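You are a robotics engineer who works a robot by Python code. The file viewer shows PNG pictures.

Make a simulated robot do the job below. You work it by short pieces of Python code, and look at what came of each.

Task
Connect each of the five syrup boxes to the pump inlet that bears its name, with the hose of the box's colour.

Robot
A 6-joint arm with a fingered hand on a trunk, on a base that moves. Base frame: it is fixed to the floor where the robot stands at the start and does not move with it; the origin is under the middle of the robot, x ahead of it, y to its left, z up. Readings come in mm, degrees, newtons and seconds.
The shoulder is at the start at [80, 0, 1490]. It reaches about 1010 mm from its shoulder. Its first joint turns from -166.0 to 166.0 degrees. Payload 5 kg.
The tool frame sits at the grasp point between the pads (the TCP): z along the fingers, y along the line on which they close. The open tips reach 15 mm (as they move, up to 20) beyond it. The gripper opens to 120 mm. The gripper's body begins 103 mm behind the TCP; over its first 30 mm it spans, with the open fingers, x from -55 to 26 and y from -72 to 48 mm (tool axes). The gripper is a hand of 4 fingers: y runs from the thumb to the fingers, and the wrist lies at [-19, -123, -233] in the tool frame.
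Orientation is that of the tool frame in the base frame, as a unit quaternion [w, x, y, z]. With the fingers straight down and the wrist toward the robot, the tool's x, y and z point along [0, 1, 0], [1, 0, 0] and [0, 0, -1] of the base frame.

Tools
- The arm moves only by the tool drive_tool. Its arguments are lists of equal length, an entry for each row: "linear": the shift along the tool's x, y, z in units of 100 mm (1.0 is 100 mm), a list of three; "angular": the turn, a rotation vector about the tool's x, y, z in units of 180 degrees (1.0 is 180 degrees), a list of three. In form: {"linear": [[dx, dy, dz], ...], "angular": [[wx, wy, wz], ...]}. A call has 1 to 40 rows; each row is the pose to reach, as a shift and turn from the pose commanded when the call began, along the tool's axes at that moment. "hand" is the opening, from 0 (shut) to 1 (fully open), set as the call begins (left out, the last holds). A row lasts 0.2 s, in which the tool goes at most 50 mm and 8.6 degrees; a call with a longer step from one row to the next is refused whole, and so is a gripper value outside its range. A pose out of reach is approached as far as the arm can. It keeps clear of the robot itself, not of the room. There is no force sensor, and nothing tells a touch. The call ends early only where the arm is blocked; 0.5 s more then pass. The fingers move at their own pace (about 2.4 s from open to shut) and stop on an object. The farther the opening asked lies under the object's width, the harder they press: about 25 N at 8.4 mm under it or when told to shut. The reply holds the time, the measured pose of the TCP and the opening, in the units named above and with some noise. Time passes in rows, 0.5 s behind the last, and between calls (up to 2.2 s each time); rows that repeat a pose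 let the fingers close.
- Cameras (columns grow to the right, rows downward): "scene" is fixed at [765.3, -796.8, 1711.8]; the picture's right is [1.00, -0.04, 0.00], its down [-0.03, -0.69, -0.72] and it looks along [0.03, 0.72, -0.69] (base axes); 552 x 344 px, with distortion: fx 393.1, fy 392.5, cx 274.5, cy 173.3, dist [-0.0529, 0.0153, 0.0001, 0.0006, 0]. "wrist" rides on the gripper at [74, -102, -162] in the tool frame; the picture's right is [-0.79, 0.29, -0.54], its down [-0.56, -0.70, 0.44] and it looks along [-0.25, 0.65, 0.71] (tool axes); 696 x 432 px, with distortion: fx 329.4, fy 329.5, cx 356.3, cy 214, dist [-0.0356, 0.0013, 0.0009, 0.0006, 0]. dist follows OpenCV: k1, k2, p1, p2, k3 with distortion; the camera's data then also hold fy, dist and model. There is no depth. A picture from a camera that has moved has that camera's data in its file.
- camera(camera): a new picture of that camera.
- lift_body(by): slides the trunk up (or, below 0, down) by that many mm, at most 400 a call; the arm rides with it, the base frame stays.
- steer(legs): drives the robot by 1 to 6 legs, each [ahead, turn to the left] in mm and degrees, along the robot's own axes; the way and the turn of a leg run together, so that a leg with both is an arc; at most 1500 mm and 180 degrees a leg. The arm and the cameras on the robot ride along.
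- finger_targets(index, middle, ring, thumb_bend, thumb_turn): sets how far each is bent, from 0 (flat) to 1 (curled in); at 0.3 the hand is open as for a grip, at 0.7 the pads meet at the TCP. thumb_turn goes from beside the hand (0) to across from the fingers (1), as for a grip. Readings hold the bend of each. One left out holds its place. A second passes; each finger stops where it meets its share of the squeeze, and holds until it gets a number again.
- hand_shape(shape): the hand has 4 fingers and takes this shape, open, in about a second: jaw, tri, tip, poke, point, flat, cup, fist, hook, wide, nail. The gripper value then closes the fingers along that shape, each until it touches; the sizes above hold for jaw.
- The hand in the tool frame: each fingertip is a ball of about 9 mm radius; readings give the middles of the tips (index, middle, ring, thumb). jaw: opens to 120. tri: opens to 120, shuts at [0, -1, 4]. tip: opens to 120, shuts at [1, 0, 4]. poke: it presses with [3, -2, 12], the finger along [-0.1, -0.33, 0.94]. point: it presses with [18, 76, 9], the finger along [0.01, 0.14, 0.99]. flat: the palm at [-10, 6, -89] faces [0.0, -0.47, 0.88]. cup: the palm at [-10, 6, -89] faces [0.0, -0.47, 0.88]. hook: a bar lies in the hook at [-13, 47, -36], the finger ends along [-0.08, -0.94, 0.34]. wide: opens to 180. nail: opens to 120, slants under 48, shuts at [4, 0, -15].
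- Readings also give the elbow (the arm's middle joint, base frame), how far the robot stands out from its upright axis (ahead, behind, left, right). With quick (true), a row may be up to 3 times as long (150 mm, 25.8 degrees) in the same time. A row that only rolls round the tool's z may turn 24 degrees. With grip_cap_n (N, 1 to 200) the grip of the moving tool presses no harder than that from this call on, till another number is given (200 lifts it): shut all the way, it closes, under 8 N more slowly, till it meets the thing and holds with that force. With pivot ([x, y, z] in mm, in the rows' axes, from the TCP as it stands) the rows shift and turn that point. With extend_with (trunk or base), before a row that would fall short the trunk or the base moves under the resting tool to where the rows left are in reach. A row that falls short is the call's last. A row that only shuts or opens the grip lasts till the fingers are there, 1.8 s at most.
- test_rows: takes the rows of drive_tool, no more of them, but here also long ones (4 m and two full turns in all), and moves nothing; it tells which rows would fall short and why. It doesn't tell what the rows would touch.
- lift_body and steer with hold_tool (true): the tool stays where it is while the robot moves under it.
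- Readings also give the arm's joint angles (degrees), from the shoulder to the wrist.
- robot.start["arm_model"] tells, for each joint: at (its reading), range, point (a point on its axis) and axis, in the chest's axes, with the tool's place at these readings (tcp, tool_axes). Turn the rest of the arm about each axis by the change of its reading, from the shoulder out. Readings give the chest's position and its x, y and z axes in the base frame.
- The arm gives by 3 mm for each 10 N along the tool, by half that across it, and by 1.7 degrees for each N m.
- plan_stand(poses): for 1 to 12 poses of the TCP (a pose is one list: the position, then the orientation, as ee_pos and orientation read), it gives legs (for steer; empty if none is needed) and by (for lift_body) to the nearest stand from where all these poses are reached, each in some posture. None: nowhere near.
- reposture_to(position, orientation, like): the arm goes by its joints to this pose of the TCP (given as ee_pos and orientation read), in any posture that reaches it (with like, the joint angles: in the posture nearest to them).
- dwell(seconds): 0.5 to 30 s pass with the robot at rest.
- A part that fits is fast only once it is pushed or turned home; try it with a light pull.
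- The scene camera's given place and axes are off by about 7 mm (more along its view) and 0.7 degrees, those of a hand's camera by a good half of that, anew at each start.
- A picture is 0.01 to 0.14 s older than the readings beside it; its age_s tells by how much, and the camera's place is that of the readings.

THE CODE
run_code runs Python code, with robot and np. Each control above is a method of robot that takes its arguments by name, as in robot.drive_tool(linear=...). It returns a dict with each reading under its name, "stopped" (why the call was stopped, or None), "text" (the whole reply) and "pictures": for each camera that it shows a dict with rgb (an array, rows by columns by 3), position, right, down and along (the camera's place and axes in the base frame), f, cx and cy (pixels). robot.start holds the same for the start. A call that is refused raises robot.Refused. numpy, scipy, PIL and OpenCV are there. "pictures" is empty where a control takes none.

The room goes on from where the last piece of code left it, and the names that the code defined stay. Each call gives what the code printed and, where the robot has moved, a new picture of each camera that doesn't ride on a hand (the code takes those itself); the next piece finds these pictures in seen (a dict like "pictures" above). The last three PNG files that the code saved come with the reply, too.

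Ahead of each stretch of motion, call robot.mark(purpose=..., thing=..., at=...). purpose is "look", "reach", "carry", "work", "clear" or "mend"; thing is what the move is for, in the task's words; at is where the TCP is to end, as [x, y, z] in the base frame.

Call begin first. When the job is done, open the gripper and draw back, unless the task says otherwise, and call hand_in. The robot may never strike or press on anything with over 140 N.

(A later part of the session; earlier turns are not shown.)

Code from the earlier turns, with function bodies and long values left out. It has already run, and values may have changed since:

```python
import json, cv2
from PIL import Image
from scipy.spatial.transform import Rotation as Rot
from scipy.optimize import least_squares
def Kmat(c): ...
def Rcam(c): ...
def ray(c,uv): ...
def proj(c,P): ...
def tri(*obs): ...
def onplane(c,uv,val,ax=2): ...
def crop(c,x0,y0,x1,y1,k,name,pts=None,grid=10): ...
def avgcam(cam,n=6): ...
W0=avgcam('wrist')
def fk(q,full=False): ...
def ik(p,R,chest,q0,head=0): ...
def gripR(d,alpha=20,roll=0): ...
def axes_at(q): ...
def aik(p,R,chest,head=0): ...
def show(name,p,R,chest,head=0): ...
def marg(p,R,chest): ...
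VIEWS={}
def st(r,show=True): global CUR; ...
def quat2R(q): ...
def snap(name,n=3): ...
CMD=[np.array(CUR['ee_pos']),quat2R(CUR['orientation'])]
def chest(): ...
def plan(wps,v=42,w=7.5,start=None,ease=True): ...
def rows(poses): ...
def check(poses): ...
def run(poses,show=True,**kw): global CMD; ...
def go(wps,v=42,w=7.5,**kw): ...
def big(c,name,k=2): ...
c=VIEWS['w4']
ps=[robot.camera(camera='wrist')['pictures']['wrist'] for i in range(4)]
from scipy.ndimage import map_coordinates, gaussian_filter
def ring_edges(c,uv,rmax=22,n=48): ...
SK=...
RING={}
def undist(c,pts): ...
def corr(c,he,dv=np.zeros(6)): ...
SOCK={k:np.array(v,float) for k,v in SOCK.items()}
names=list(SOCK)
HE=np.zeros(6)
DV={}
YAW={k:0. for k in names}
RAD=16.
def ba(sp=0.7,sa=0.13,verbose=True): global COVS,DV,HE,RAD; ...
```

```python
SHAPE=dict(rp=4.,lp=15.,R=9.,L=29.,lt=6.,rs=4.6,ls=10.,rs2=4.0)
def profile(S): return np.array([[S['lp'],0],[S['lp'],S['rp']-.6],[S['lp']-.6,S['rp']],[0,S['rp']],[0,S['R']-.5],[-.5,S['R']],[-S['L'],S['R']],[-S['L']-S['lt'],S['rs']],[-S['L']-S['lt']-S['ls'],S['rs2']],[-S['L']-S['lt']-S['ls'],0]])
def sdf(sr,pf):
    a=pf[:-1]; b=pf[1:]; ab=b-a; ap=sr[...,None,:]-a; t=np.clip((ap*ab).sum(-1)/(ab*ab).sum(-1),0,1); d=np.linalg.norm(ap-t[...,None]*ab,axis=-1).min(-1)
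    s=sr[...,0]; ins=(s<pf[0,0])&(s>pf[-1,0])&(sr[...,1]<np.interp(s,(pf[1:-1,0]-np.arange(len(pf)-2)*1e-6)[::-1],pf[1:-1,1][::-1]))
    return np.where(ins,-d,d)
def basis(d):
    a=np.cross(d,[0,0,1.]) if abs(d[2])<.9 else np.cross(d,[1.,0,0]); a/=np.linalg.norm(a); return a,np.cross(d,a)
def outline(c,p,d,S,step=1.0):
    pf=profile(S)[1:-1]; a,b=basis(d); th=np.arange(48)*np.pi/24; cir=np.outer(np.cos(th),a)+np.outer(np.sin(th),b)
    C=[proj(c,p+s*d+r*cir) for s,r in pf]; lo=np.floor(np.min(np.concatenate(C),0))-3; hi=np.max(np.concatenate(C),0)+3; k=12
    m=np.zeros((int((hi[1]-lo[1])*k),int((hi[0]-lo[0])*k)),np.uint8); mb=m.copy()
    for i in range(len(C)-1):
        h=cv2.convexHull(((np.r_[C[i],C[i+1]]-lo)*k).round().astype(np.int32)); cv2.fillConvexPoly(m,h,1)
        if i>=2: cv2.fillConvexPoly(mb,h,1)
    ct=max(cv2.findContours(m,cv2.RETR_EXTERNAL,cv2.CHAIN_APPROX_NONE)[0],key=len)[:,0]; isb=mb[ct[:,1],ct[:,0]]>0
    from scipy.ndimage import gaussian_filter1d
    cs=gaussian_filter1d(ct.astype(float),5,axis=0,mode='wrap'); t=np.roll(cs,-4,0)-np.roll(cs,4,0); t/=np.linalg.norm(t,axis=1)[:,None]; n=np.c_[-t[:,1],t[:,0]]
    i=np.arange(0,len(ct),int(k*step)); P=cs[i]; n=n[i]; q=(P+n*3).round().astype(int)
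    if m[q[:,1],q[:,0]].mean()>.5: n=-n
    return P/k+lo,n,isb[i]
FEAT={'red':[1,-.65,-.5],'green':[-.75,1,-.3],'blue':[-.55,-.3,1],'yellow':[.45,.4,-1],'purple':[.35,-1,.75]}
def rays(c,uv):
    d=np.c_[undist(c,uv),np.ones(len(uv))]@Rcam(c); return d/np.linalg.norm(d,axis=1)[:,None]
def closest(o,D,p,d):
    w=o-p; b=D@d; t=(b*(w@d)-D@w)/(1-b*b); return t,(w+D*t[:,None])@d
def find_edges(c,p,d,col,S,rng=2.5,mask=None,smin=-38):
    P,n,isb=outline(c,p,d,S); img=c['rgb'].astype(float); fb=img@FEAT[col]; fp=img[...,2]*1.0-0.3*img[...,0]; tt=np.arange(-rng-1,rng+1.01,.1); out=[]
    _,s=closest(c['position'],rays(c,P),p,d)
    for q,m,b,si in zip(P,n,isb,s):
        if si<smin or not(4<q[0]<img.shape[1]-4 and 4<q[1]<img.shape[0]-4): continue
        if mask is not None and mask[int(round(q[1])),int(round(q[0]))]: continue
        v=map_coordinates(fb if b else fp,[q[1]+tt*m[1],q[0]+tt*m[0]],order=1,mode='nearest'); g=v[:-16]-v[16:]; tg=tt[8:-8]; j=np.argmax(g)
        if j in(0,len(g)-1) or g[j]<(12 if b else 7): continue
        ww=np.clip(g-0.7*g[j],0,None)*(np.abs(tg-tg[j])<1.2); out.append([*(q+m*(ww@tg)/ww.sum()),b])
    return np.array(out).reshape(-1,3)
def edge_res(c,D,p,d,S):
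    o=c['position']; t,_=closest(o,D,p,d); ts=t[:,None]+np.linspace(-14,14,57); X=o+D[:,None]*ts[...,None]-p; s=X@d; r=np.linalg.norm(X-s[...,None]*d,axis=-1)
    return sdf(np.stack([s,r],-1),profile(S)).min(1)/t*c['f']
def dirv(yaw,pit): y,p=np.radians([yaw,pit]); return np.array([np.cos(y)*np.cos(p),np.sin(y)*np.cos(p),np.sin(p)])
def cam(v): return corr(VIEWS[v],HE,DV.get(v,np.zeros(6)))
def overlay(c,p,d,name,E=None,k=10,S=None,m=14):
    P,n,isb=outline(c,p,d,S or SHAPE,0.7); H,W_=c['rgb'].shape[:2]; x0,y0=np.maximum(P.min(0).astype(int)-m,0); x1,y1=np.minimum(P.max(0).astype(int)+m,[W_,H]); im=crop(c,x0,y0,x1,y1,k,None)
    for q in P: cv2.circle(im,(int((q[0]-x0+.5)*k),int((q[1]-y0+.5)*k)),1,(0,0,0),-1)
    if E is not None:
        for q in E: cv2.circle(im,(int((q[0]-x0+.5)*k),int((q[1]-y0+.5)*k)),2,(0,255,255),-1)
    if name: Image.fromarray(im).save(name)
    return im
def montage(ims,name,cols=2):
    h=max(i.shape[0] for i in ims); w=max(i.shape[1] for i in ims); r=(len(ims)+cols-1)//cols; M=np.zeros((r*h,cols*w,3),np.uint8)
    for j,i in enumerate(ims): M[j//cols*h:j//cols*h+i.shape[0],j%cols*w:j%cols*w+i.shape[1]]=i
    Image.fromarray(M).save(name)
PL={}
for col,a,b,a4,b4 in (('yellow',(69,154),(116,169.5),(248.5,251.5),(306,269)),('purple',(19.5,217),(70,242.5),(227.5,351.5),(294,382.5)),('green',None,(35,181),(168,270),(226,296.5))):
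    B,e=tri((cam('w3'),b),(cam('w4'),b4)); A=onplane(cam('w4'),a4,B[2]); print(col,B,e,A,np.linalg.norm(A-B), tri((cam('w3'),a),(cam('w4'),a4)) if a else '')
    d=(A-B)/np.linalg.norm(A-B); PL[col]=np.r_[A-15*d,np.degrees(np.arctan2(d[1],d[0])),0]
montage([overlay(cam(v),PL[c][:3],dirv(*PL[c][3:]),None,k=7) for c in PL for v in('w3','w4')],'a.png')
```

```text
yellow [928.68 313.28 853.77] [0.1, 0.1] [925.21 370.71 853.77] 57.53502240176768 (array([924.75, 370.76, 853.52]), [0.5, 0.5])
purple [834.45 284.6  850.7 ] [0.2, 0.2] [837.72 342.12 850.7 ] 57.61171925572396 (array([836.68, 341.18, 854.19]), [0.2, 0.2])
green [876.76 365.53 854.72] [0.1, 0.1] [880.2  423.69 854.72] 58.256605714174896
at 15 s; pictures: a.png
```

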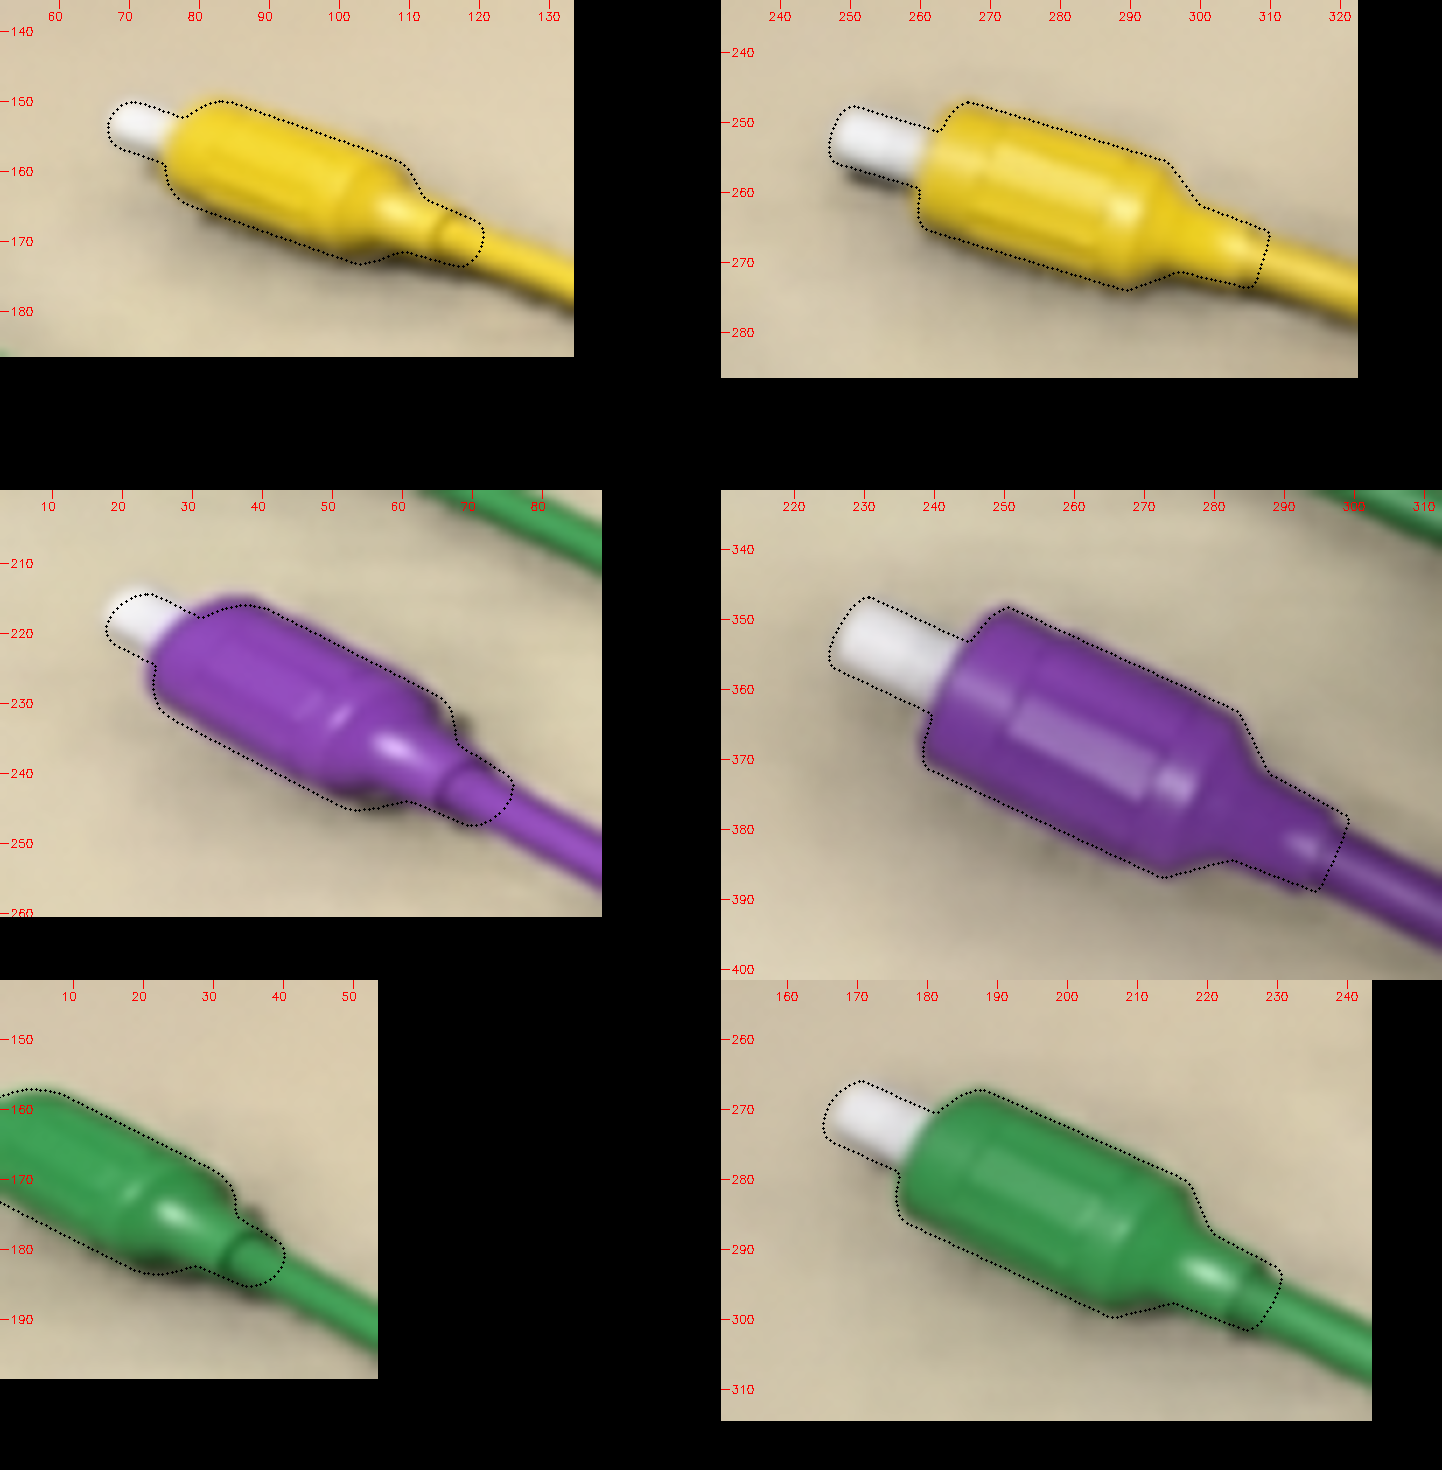

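```python
keys=['rp','lp','R','L','lt','rs']
for it in range(3):
    E={(c,v):find_edges(cam(v),PL[c][:3],dirv(*PL[c][3:]),c,SHAPE) for c in PL for v in('w3','w4')}
    D={k:rays(cam(k[1]),e[:,:2]) for k,e in E.items()}; cs={v:cam(v) for v in('w3','w4')}
    def f(x):
        S=dict(SHAPE); S.update(zip(keys,x[:6])); out=[]
        for i,c in enumerate(PL):
            q=x[6+5*i:11+5*i]; out+= [edge_res(cs[v],D[c,v],q[:3],dirv(*q[3:]),S)/0.3 for v in cs]
        return np.concatenate(out)
    r=least_squares(f,np.r_[[SHAPE[k] for k in keys],np.concatenate(list(PL.values()))],loss='soft_l1',diff_step=None,x_scale=1.0)
    SHAPE.update(zip(keys,r.x[:6]))
    for i,c in enumerate(PL): PL[c]=r.x[6+5*i:11+5*i]
print(SHAPE,PL,np.std(r.fun)*.3)
# nominal camera in the tool frame
TC=np.mean([quat2R(v['q']).T@(v['position']-v['ee']) for v in VIEWS.values()],0); RC=Rot.from_matrix([Rcam(v)@quat2R(v['q']) for v in VIEWS.values()]).mean().as_matrix()
def toolcam(c,he=None):
    o=dict(c); o['position']=TC; o['right'],o['down'],o['along']=RC; return corr(o,HE if he is None else he)
tc=toolcam(VIEWS['w4']); print(TC,tc['position'])
th=np.arange(0,6.28,.2); pts=[]
for tip in (CUR['fingertips'][0],CUR['fingertips'][3]):
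    tip=np.array(tip); a,b=basis((tip-TC)/np.linalg.norm(tip-TC)); pts+=list(proj(tc,tip+9*(np.outer(np.cos(th),a)+np.outer(np.sin(th),b))))
crop(VIEWS['w4'],300,190,420,380,6,'a.png',pts=np.array(pts))
montage([overlay(cam(v),PL[c][:3],dirv(*PL[c][3:]),None,E[c,v],k=7) for c in PL for v in('w3','w4')],'b.png')
for k,v,uv in (('colaBL','w4',(204,146.3)),('colaBR','w4',(269.3,169)),('lemBL','w4',(278,172.3))): print(k,onplane(cam(v),uv,SOCK['COLA' if k[0]=='c' else 'LEMON'][0]+0.5,0))
```

```text
{'rp': np.float64(3.2303653452442807), 'lp': np.float64(14.865796304936687), 'R': np.float64(8.508306925938905), 'L': np.float64(27.685506471663395), 'lt': np.float64(5.899494246837057), 'rs': np.float64(4.707060968605978), 'ls': 10.0, 'rs2': 4.0} {'yellow': array([925.77, 355.36, 855.04,  91.04,  -3.99]), 'purple': array([836.25, 326.2 , 854.11,  85.01,  -4.45]), 'green': array([879.51, 408.16, 855.49,  84.76,  -2.73])} 0.25968547563200184
[  73.83 -101.52 -159.76] [  75.16 -101.51 -158.36]
colaBL [1043.34  495.22  848.89]
colaBR [1043.34  407.64  848.07]
lemBL [1041.51  395.36  849.41]
at 15 s; pictures: a.png, b.png
```

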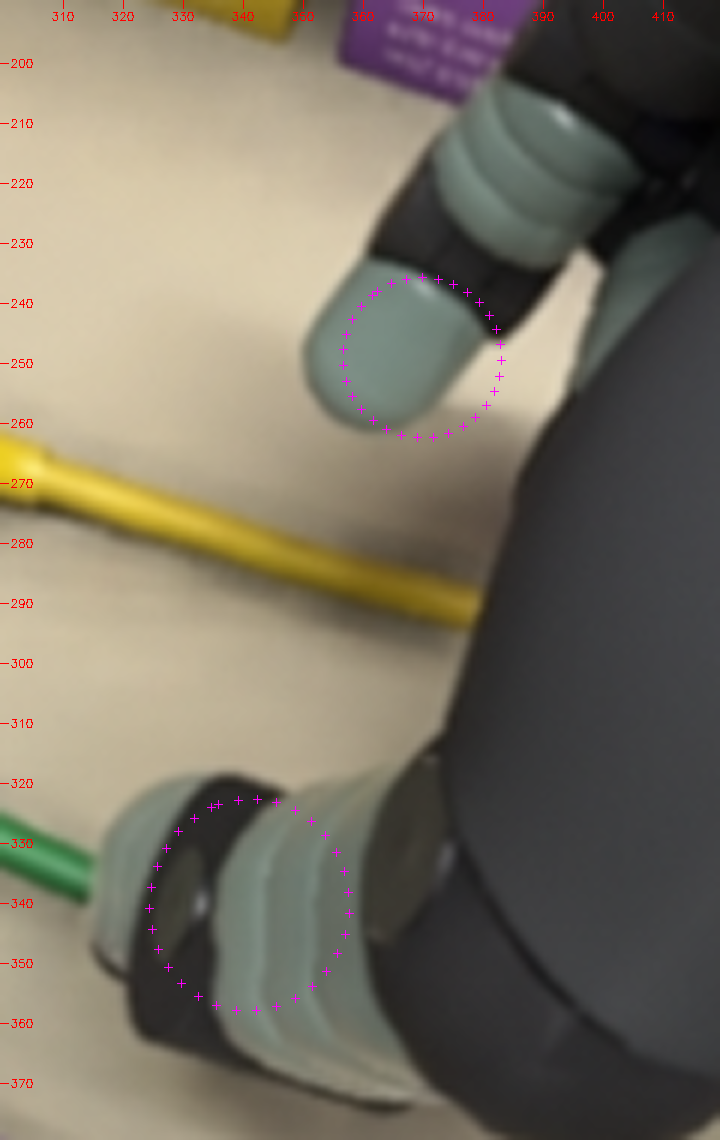

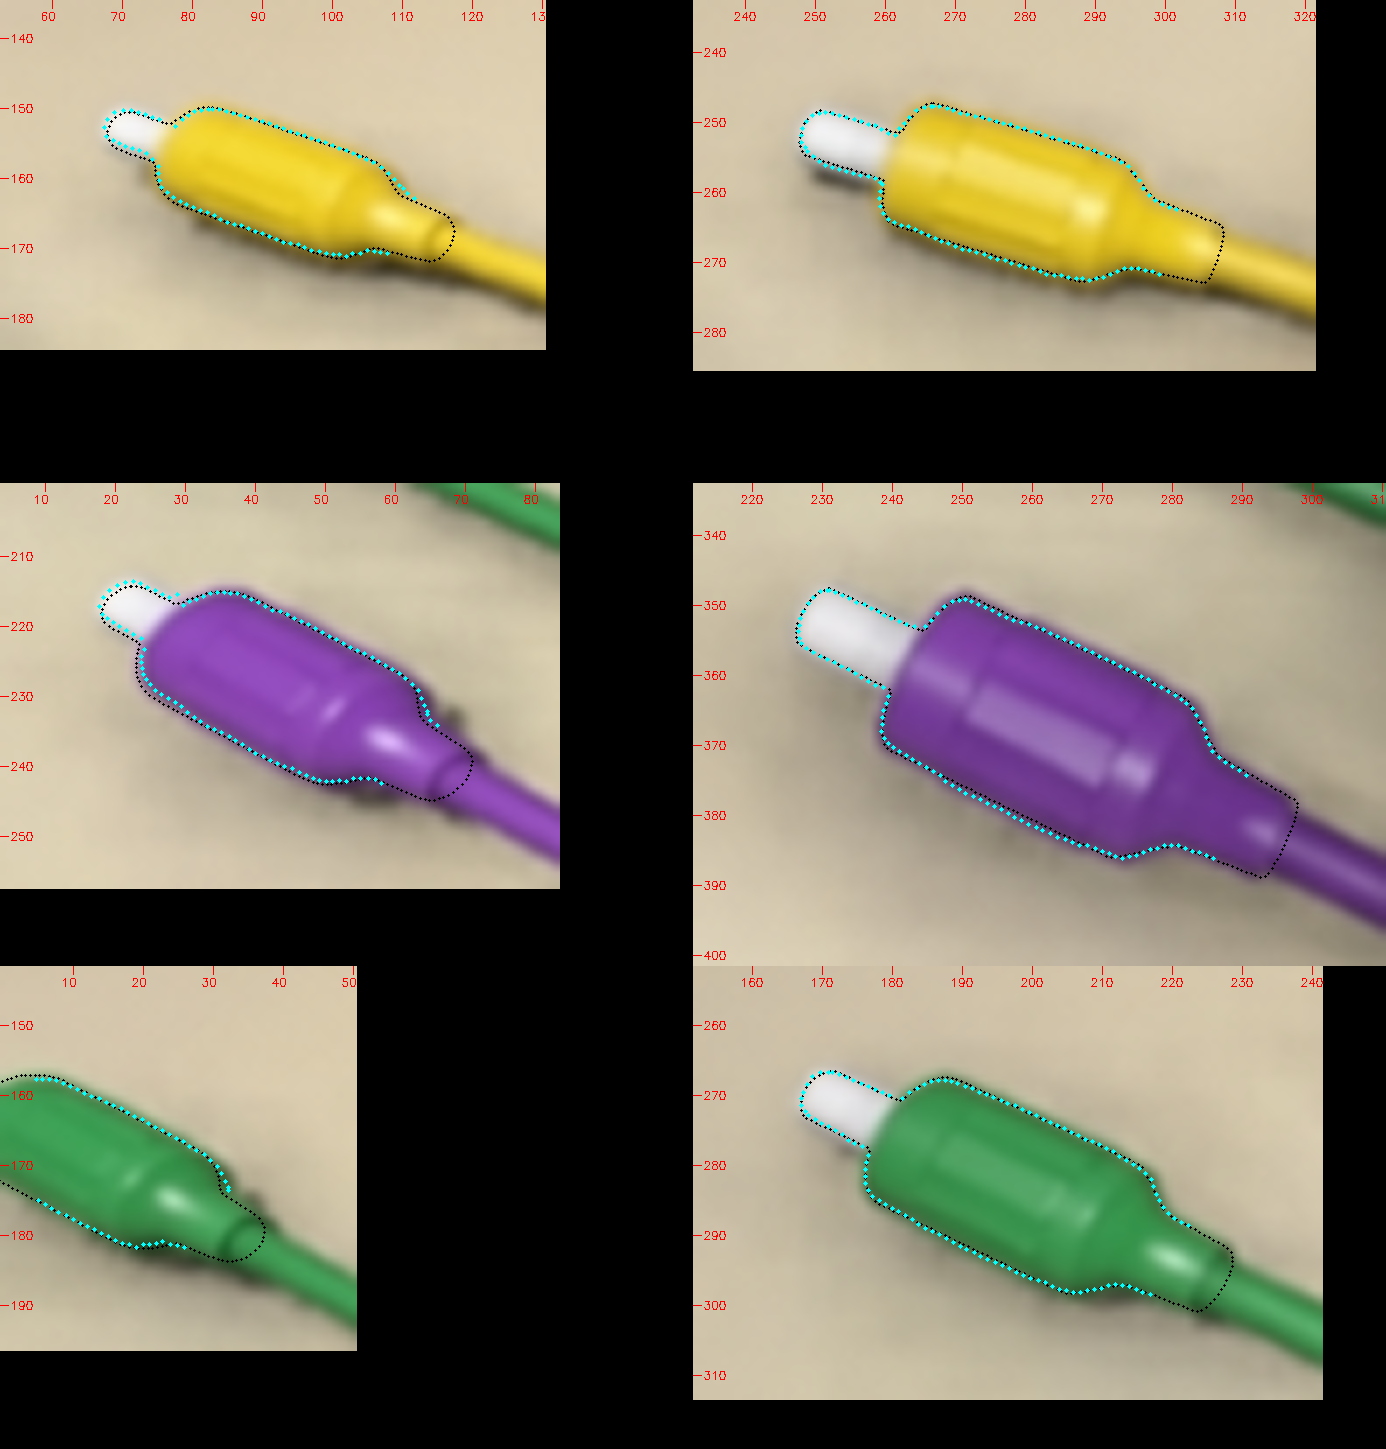

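```python
import inspect
TIPOBS=[(np.array([-0.3,32.8,5.5]),np.array([362.7,248.6]),1.0),(np.array([-0.1,-33.3,2.8]),np.array([333.5,336.5]),3.0)]
def ba(sp=0.7,sa=0.13,verbose=True):
    global HE,RAD,DV
    vs=sorted({v for v,k in RING}); und={key:undist(VIEWS[key[0]],p[::4]) for key,(u,p) in RING.items()}
    x0=np.r_[HE,RAD,np.concatenate([np.r_[SOCK[k],YAW[k]] for k in names]),np.concatenate([DV.get(v,np.zeros(6)) for v in vs])]
    R0s={v:Rcam(VIEWS[v]) for v in vs}
    def f(x):
        he=x[:6]; rad=x[6]; S=x[7:47].reshape(10,4); dv=x[47:].reshape(-1,6); res=[he[:3]/3.,he[3:]/0.5,(dv[:,:3]/sp).ravel(),(dv[:,3:]/sa).ravel(),S[:,3]/3]
        res.append((S[:,2]-S[:,2].mean())/0.7); res.append((S[3:8,3]-S[3:8,3].mean())/0.02)
        res.append(np.diff(S[3:8,:3],2,axis=0).ravel()/0.1); res.append(np.diff(S[3:8,2])/0.05)
        ya=np.radians(S[5,3]); res.append([(S[3,:3]-S[7,:3])@[np.cos(ya),np.sin(ya),0]/0.1])
        tc=toolcam(W0,he)
        for P,uv,s in TIPOBS: res.append((proj(tc,P)-uv)/s)
        xx=he+dv; Rn=Rot.from_rotvec(np.radians(xx[:,3:])).as_matrix()
        cams={v:(VIEWS[v]['position']+R0s[v].T@xx[i,:3],Rn[i].T@R0s[v]) for i,v in enumerate(vs)}
        for (v,k),u in und.items():
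            o,Rm=cams[v]; s=S[names.index(k)]; n=np.array([np.cos(np.radians(s[3])),np.sin(np.radians(s[3])),0])
            d=np.c_[u,np.ones(len(u))]@Rm; t=((s[:3]-o)@n)/(d@n); X=o+d*t[:,None]-s[:3]; rr=np.linalg.norm(X,axis=1)
            e=X/rr[:,None]; Xc=(s[:3]+X-o)@Rm.T; tg=np.cross(n,e)
            pj=lambda Y:Y[:,:2]/Y[:,2:]
            a=pj(Xc+e@Rm.T*.01)-pj(Xc); b=pj(Xc+tg@Rm.T*.01)-pj(Xc); g=np.abs(a[:,0]*b[:,1]-a[:,1]*b[:,0])/np.linalg.norm(b,axis=1)*100*329.4
            res.append((rr-rad)*g/0.2)
        return np.concatenate(res)
    r=least_squares(f,x0,loss='soft_l1',f_scale=2,max_nfev=25); x=r.x; HE=x[:6]; RAD=x[6]; sd=np.sqrt(np.diag(np.linalg.inv(r.jac.T@r.jac)))
    for i,k in enumerate(names): SOCK[k]=x[7+4*i:10+4*i]; YAW[k]=x[10+4*i]
    DV={v:x[47+6*i:53+6*i] for i,v in enumerate(vs)}
    if verbose:
        print('cost',round(r.cost,1),'n',len(r.fun),'HE',HE,'sd',sd[:6],'rad',round(RAD,2))
        for i,k in enumerate(names): print(f'{k:8s}',SOCK[k],round(YAW[k],1),'sd',sd[7+4*i:11+4*i])
        if verbose>1:
            for v in vs[-8:]: print(v,DV[v])
ba(verbose=2)
def fit_table(col,x0,views,z=None,zs=0.5,shape=False,show=None,masks=None,pit=0.3,its=3):
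    "pose [shoulder xyz,yaw,pitch] of a lying plug"
    x=np.array(x0,float); cs={v:cam(v) for v in views}
    for it in range(its):
        E={v:find_edges(cs[v],x[:3],dirv(*x[3:]),col,SHAPE,rng=(5 if it==0 else 2.5),mask=(masks or {}).get(v)) for v in views}; D={v:rays(cs[v],E[v][:,:2]) for v in views if len(E[v])}
        f=lambda q:np.concatenate([edge_res(cs[v],D[v],q[:3],dirv(*q[3:]),SHAPE)/0.6 for v in D]+[[q[4]/pit]]+([[(q[2]-z)/zs]] if z else []))
        r=least_squares(f,x,loss='soft_l1'); x=r.x
    print(col,x,'rms px',round(np.std(r.fun)*.6,2),[len(e) for e in E.values()])
    if show: montage([overlay(cs[v],x[:3],dirv(*x[3:]),None,E[v],k=7) for v in views],show)
    return x
for c in PL: PL[c]=fit_table(c,PL[c]+[0,-3,2,0,0],['w3','w4'],pit=0.05)
```

```text
cost 17.0 n 313 HE [ 2.54 -0.25 -0.52  0.67  0.2   0.35] sd [0.82 0.95 2.7  0.16 0.14 0.11] rad 16.34
COLA     [1043.15  447.74  902.48] -0.2 sd [2.55 1.69 2.88 0.37]
LEMON    [1041.18  347.32  902.8 ] -0.6 sd [2.32 1.36 2.78 0.44]
BERRY    [1039.65  247.33  902.77] -0.4 sd [2.49 1.3  2.91 0.62]
pTONIC   [1038.17  142.21  902.67] -0.9 sd [2.34 1.04 2.84 0.16]
pCOLA    [1037.02   67.08  902.68] -0.9 sd [2.33 0.99 2.83 0.16]
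pGINGER  [1035.86   -8.05  902.68] -0.9 sd [2.34 0.98 2.83 0.16]
pLEMON   [1034.69  -83.2   902.68] -0.9 sd [2.36 1.01 2.83 0.16]
pBERRY   [1033.52 -158.35  902.68] -0.9 sd [2.41 1.07 2.83 0.16]
TONIC    [1012.62 -257.04  903.21] 0.6 sd [2.65 1.15 2.94 0.92]
GINGER   [1010.94 -369.09  902.84] 1.1 sd [2.77 1.25 2.92 1.05]
w0 [-0.08 -0.31  0.32  0.06  0.1  -0.02]
w1 [ 0.06  0.44 -0.   -0.06 -0.02  0.05]
w2 [ 0.04  0.34  0.08 -0.08  0.   -0.02]
w3 [-0.36 -0.32 -0.4   0.08 -0.16  0.  ]
w4 [ 0.18 -0.16  0.03  0.03  0.04  0.01]
yellow [925.81 350.94 856.67  93.33  -0.01] rms px 0.32 [96, 119]
purple [836.24 321.8  856.21  85.99  -0.01] rms px 0.38 [107, 143]
green [879.57 403.74 857.25  85.75  -0.01] rms px 0.26 [55, 121]
at 15 s; pictures: none, as the robot has not moved
```

```python
def toolpose(c):
    R=Rcam(c).T@RC; return c['position']-R@TC,R
def sync(c,g=1.0):
    "re-anchor my record of the commanded pose on the settled pose"
    global CMD
    p,R=toolpose(c); e=p-CMD[0]; ea=Rot.from_matrix(R@CMD[1].T).as_rotvec()
    CMD=[CMD[0]+g*e,Rot.from_rotvec(g*ea).as_matrix()@CMD[1]]; print('sync',e,np.degrees(ea))
sync(VIEWS['w4'])
ALPHA=28; PINCH=np.array([0,0,4.5]); BACK=16
def grasp_pose(x,alpha=ALPHA,roll=-2,dz=0,back=BACK):
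    d=dirv(x[3],0); R=gripR(d,alpha,roll); return x[:3]-back*d-R@PINCH+[0,0,dz],R
gp,gR=grasp_pose(PL['yellow'])
robot.mark(purpose='reach',thing='yellow hose, far plug',at=gp.round().tolist())
ps=plan([(gp+[0,-6,28],gR)],v=30); check(ps)
run(ps,hand=0.32); c=snap('y1a'); sync(c)
PL['yellow']=fit_table('yellow',PL['yellow'],['w3','w4','y1a'],pit=0.05,show='b.png'); big(c,'a.png')
```

```text
sync [-2.37  1.86  2.54] [-0.13 -0.01 -0.1 ]
5 rows; q min [ 28.  -4.  94.  21. -69.   5.] max [ 33.   2. 112.  25. -55.   8.] end [ 28.   2.  94.  25. -55.   5.]
t 16.6 stopped None ee [925.6 326.7 888.4] err [-1.13 -0.15 -0.24] [-0.04 -0.34  0.01] w 37.8 tips [0.0, 28.2, 4.4] [-0.2, -28.8, 2.4] q [28.1, 1.7, 0.0, 94.2, 24.8, -55.0, 5.0] chest z 1490.1
sync [-0.88 -0.84  0.9 ] [-0.03 -0.33 -0.03]
yellow [925.22 350.7  857.25  93.77  -0.01] rms px 0.44 [97, 120, 129]
at 17 s; pictures: scene, b.png, a.png
```

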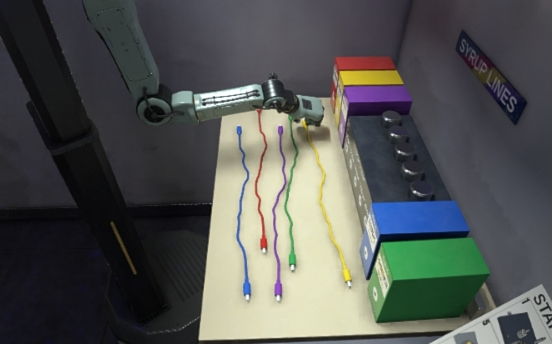

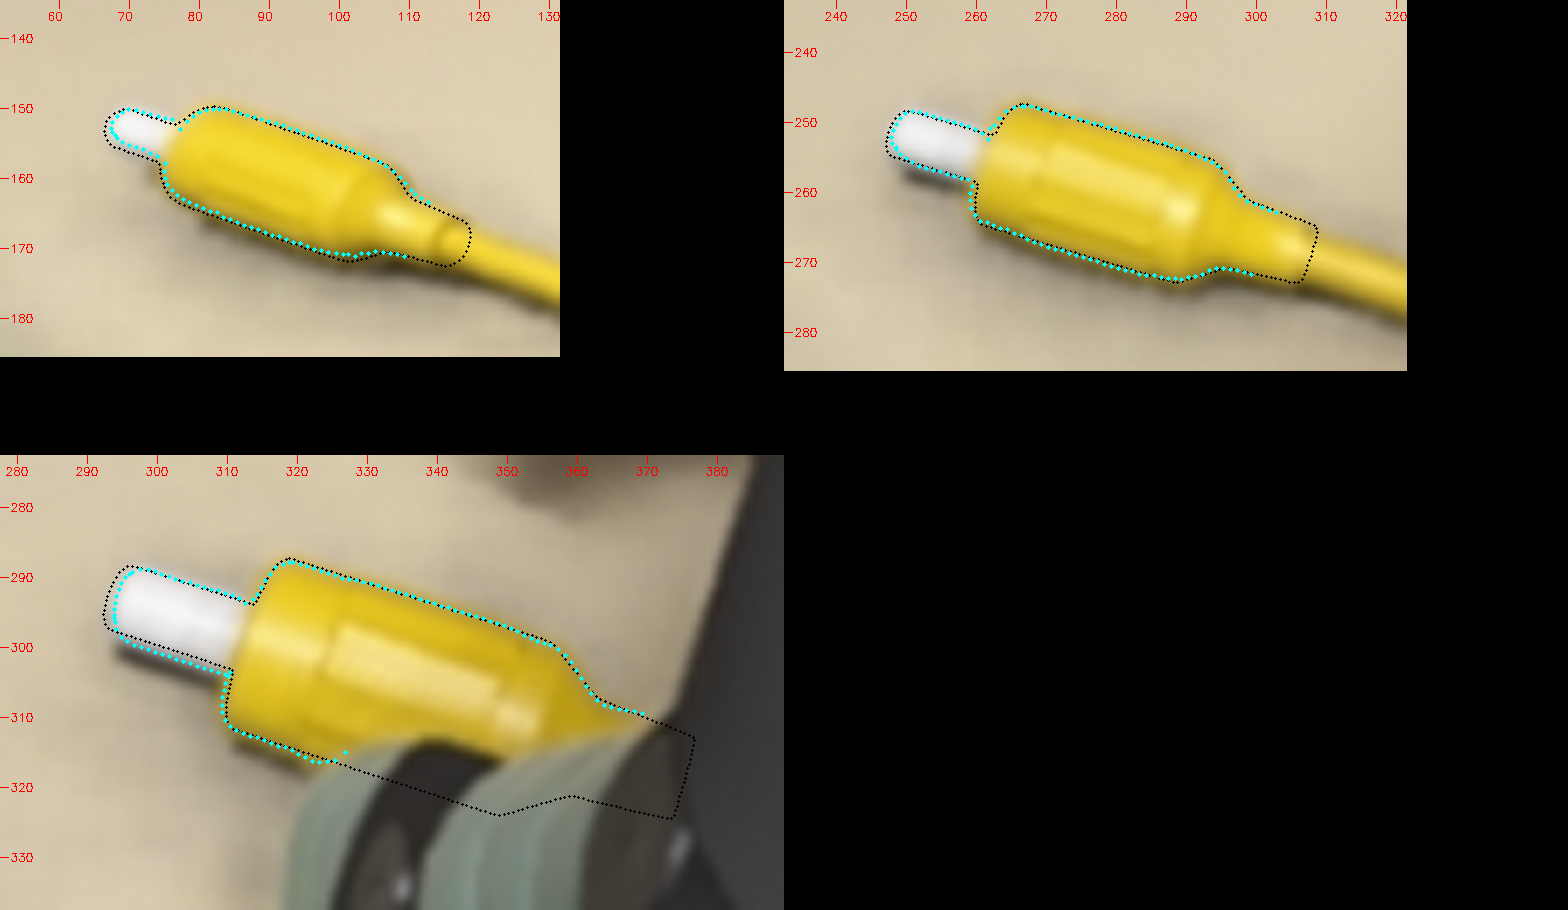

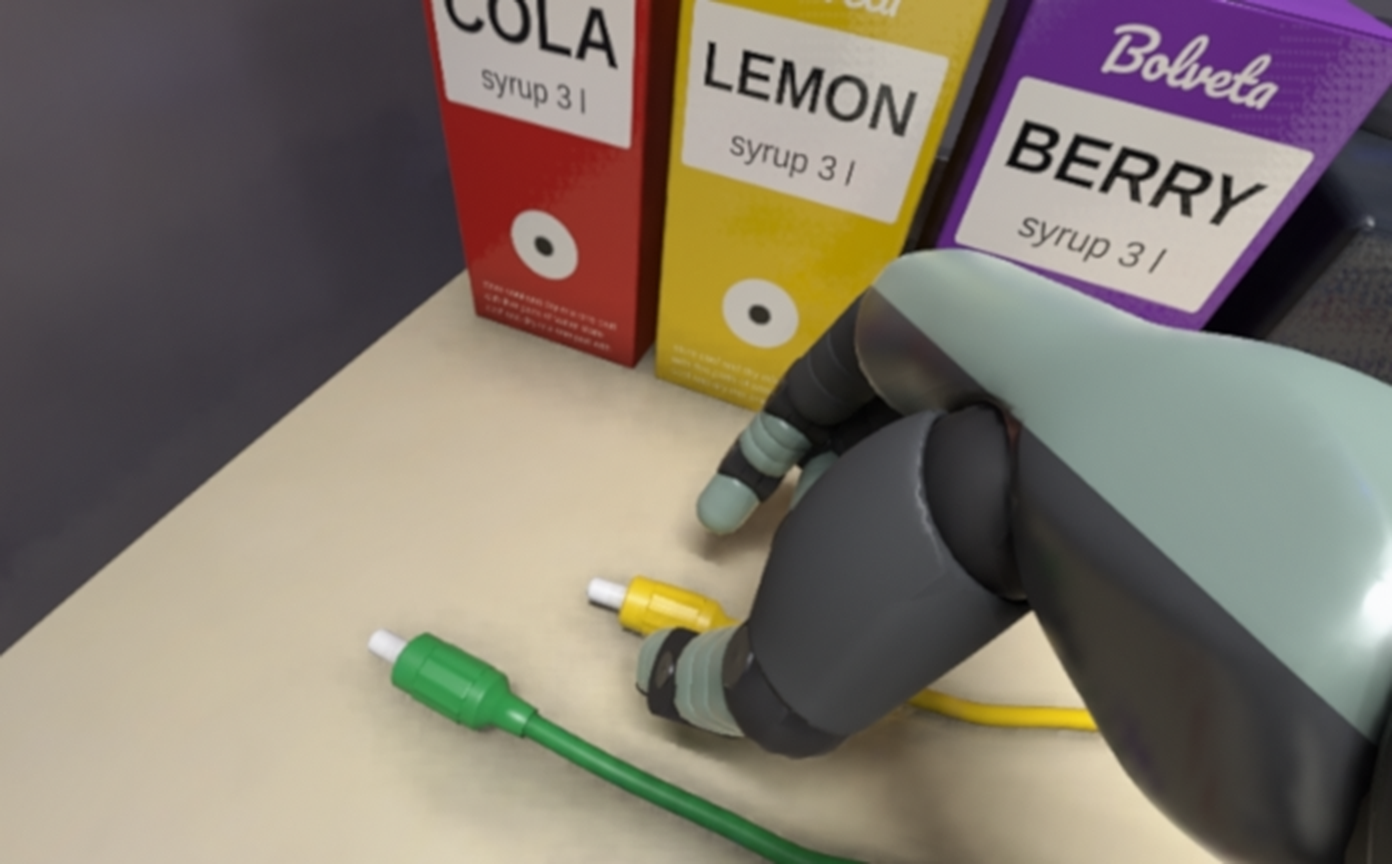

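```python
def add_rings(v,ks=None,tol=6):
    c=cam(v)
    for k in ks or names:
        X=(SOCK[k]-c['position'])@Rcam(c).T
        if X[2]<80: continue
        uv=proj(c,SOCK[k]); th=np.arange(24)*np.pi/12; out=proj(c,SOCK[k]+RAD*np.c_[0*th,np.cos(th),np.sin(th)])
        if out.min()<1 or out[:,0].max()>694 or out[:,1].max()>430: continue
        (cx,cy),(A,B),_=cv2.fitEllipse(out.astype(np.float32))
        if A<7: continue
        try: u,pts,info=ring_edges(VIEWS[v],uv,rmax=B/2+7)
        except Exception as e: continue
        ok=np.linalg.norm(u-[cx,cy])<tol and abs(info[0]-A)<1.5 and abs(info[1]-B)<1.5 and info[2]<0.15 and len(pts)>28
        if ok: RING[v,k]=(u,pts); print(' ring',v,k,'off',u-[cx,cy],len(pts),np.array(info)-[A,B,0])
add_rings('y1a')
gp,gR=grasp_pose(PL['yellow'])
go([(gp,gR)],v=14); c=snap('y1b'); print(toolpose(c)[0]-gp); add_rings('y1b')
r=run([tuple(CMD)],hand=0.0); c2=snap('y1c'); print(toolpose(c2)[0]-gp, r['bend'])
x=PL['yellow']; montage([overlay(cam(v),x[:3],dirv(*x[3:]),None,k=7,m=30) for v in('y1b','y1c')],'a.png')
```

```text
ring y1a COLA off [ 0.59 -0.33] 48 [-0.11  0.2   0.05]
 ring y1a LEMON off [1.14 0.03] 48 [0.05 0.1  0.05]
t 17.9 stopped None ee [929.  331.5 865.2] err [ 2.73 -1.11  3.98] [0.   0.57 0.31] w 38.9 tips [0.0, 28.2, 4.4] [0.5, -30.8, 2.8] q [27.8, 2.9, 0.0, 89.1, 26.1, -52.6, 3.1] chest z 1491.0
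[ 1.7  -2.97  3.81]
 ring y1b COLA off [1.2  2.87] 48 [-0.36 -0.18  0.05]
 ring y1b LEMON off [1.12 3.21] 48 [-0.36 -0.09  0.05]
t 19.6 stopped None ee [927.3 331.7 865. ] err [ 1.03 -0.91  3.78] [0.26 0.52 0.21] w 10.3 tips [1.7, 9.6, 5.3] [2.2, -19.6, 5.0] q [27.7, 2.7, 0.0, 89.1, 26.4, -52.2, 3.1] chest z 1490.8
[0.37 0.27 3.47] [0.68, 0.94, 0.97, 0.64, 1.0]
at 20 s; pictures: scene
```

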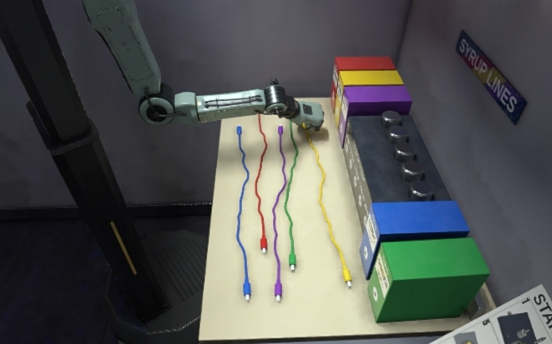

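```python
for k in ('COLA','LEMON'): RING.pop(('y1b',k),None)
c3=snap('y1d'); print(toolpose(c3)[0]-gp)
ims=[]
for v in ('y1b','y1c','y1d'):
    P,_,_=outline(cam(v),x[:3],dirv(*x[3:]),SHAPE,3); ims.append(crop(VIEWS[v],295,225,415,355,6,None,pts=P))
montage(ims,'a.png',3)
c=cam('y1d')
for k in ('COLA','LEMON'):
    uv=proj(c,SOCK[k]); print(k,ring_edges(c,uv,28)[0]-uv)
crop(avgcam('scene'),270,90,350,150,12,'b.png')
```

```text
[0.37 0.27 3.47]
COLA [-0.62  0.76]
LEMON [-0.49  0.99]
at 20 s; pictures: b.png
```

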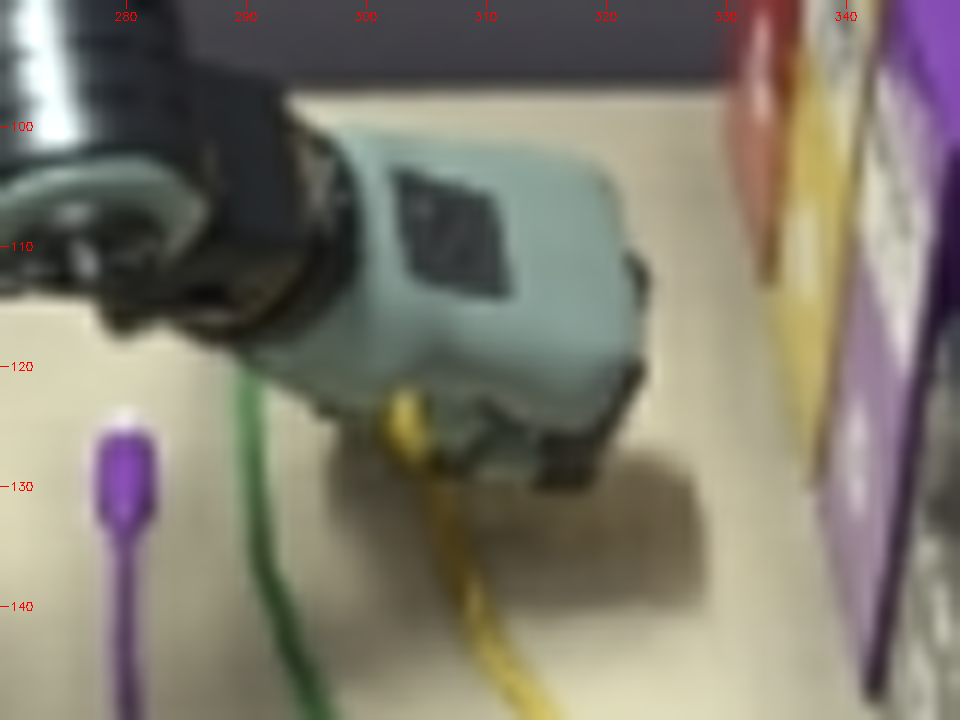

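View /workdir/runs/start0/a.png

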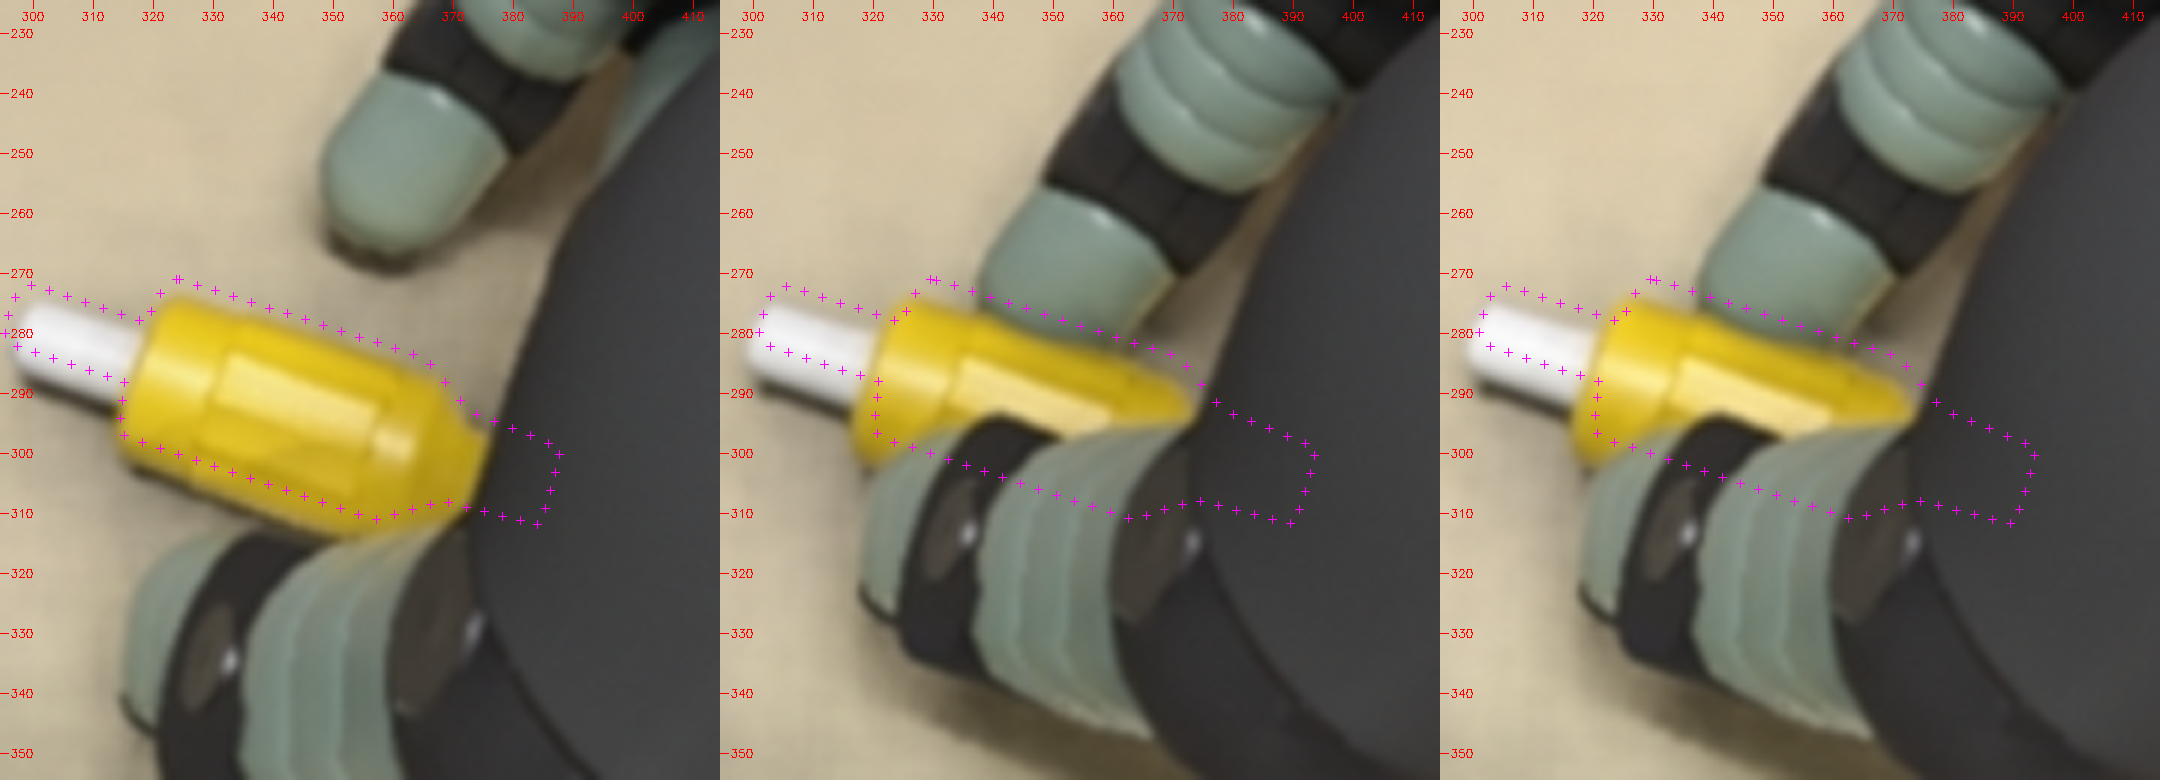

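```python
robot.mark(purpose='carry',thing='yellow hose, far plug to the LEMON box',at=[1020,347,908])
ps=plan([(CMD[0]+[-2,0,25],CMD[1]),(CMD[0]+[-25,15,75],gripR(dirv(90,0),28,0))],v=25); check(ps)
run(ps); c=snap('y1e'); add_rings('y1e')
tc=toolcam(c)
d0=gR.T@dirv(PL['yellow'][3],0); p0=np.array([2,-5,5.1])+14*d0
P,_,_=outline(tc,p0,d0,SHAPE,3); crop(c,290,235,400,345,10,'a.png',pts=P); big(c,'b.png')
```

```text
5 rows; q min [ 23.  -0.  91.  17. -63.   4.] max [ 27.   2. 105.  25. -53.  18.] end [ 23.  -0. 105.  17. -63.  18.]
t 21.1 stopped None ee [903. 347. 935.] err [ 1.73 -0.61 -1.22] [0.23 0.24 0.06] w 7.6 tips [4.3, 10.4, 5.1] [1.0, -18.1, 4.3] q [23.7, -0.4, 0.0, 105.2, 17.1, -63.0, 18.2] chest z 1488.8
 ring y1e COLA off [0.25 0.65] 48 [-0.22  0.02  0.05]
at 21 s; pictures: scene, a.png, b.png
```

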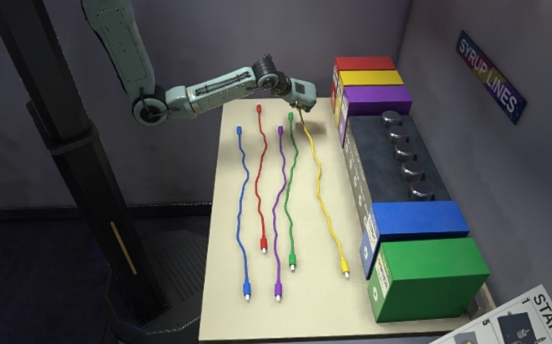

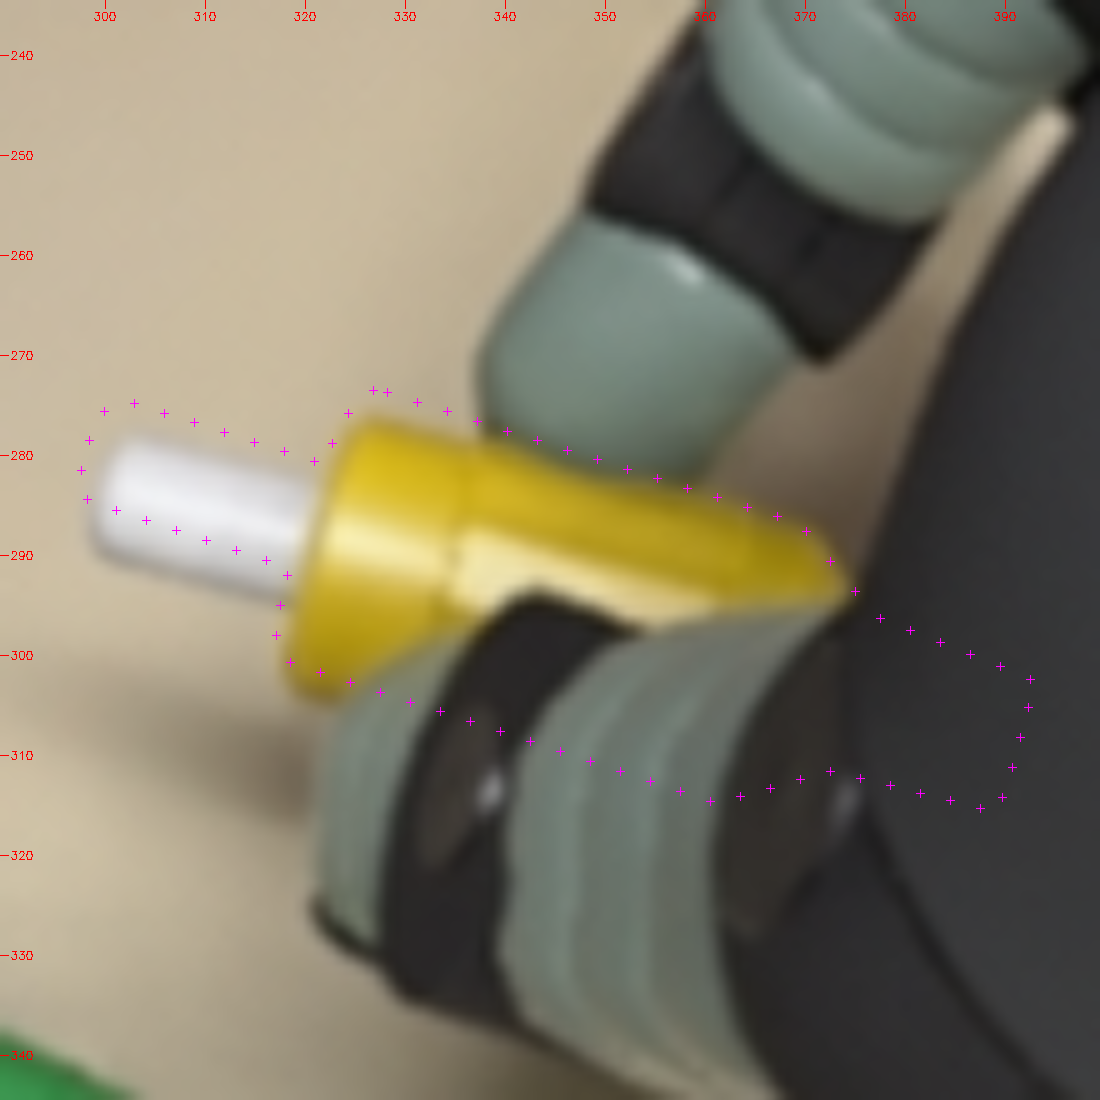

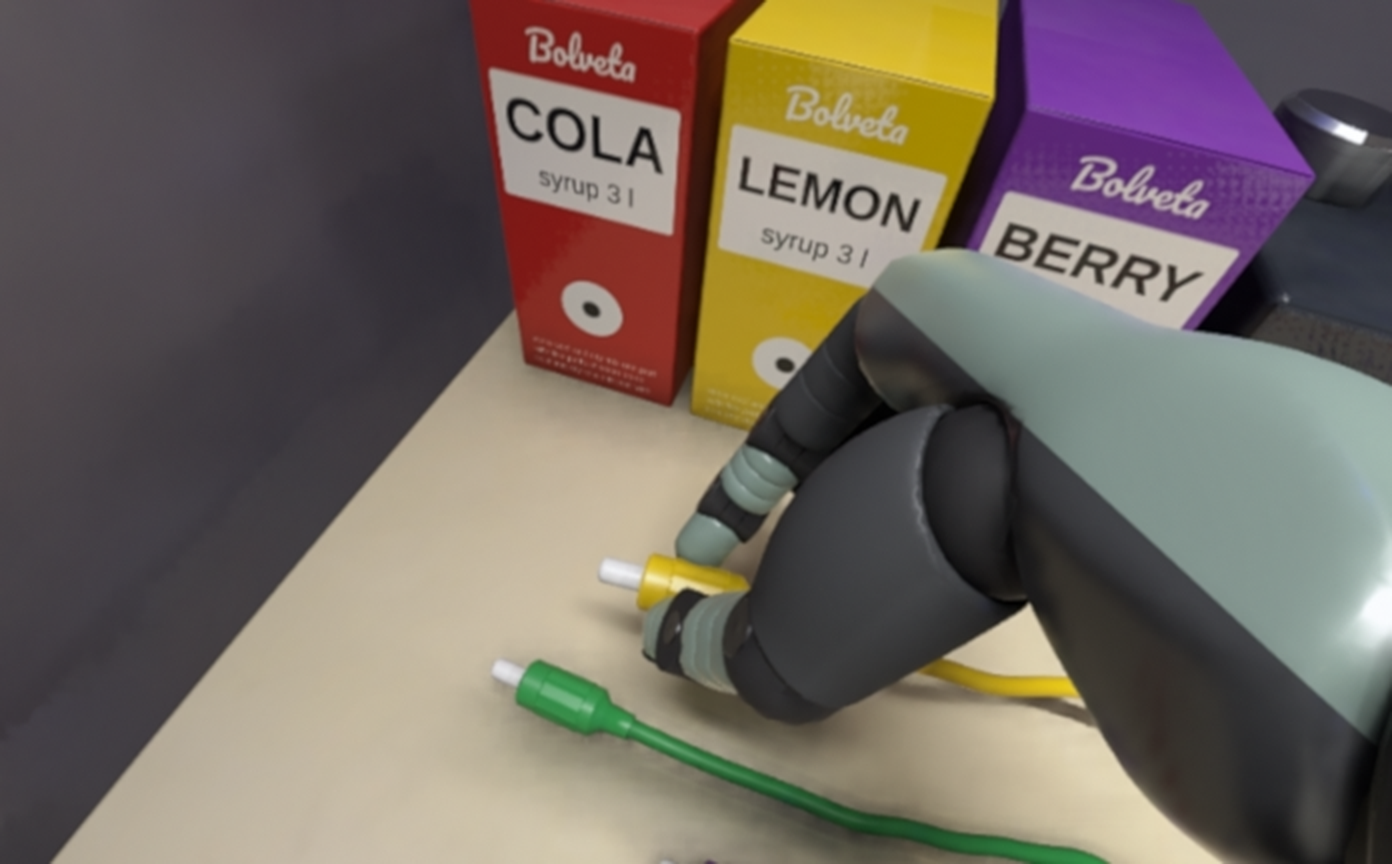

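```python
ps=plan([((815,425,1050),gripR(dirv(55,0),28,0))],v=32); check(ps)
run(ps); c=snap('y1f'); add_rings('y1f'); big(c,'b.png'); s=avgcam('scene',3); big(s,'a.png',3)
```

```text
7 rows; q min [-12.  -5. 109. -33. -92.  26.] max [ 21.  -1. 126.  12. -63.  80.] end [-12.  -1. 126. -33. -92.  80.]
t 23.4 stopped None ee [ 816.8  422.2 1050.2] err [ 1.8 -2.8  0.2] [0.37 0.21 0.39] w 8.0 tips [1.6, 11.4, 4.6] [2.8, -18.8, 4.6] q [-11.5, -1.0, 0.0, 126.4, -31.9, -91.5, 79.3] chest z 1488.8
 ring y1f COLA off [1.4  0.74] 48 [0.08 0.04 0.03]
 ring y1f LEMON off [1.23 0.63] 48 [0.16 0.01 0.04]
 ring y1f pBERRY off [3.38 0.03] 47 [ 0.81 -0.57  0.11]
at 26 s; pictures: scene, b.png, a.png
```

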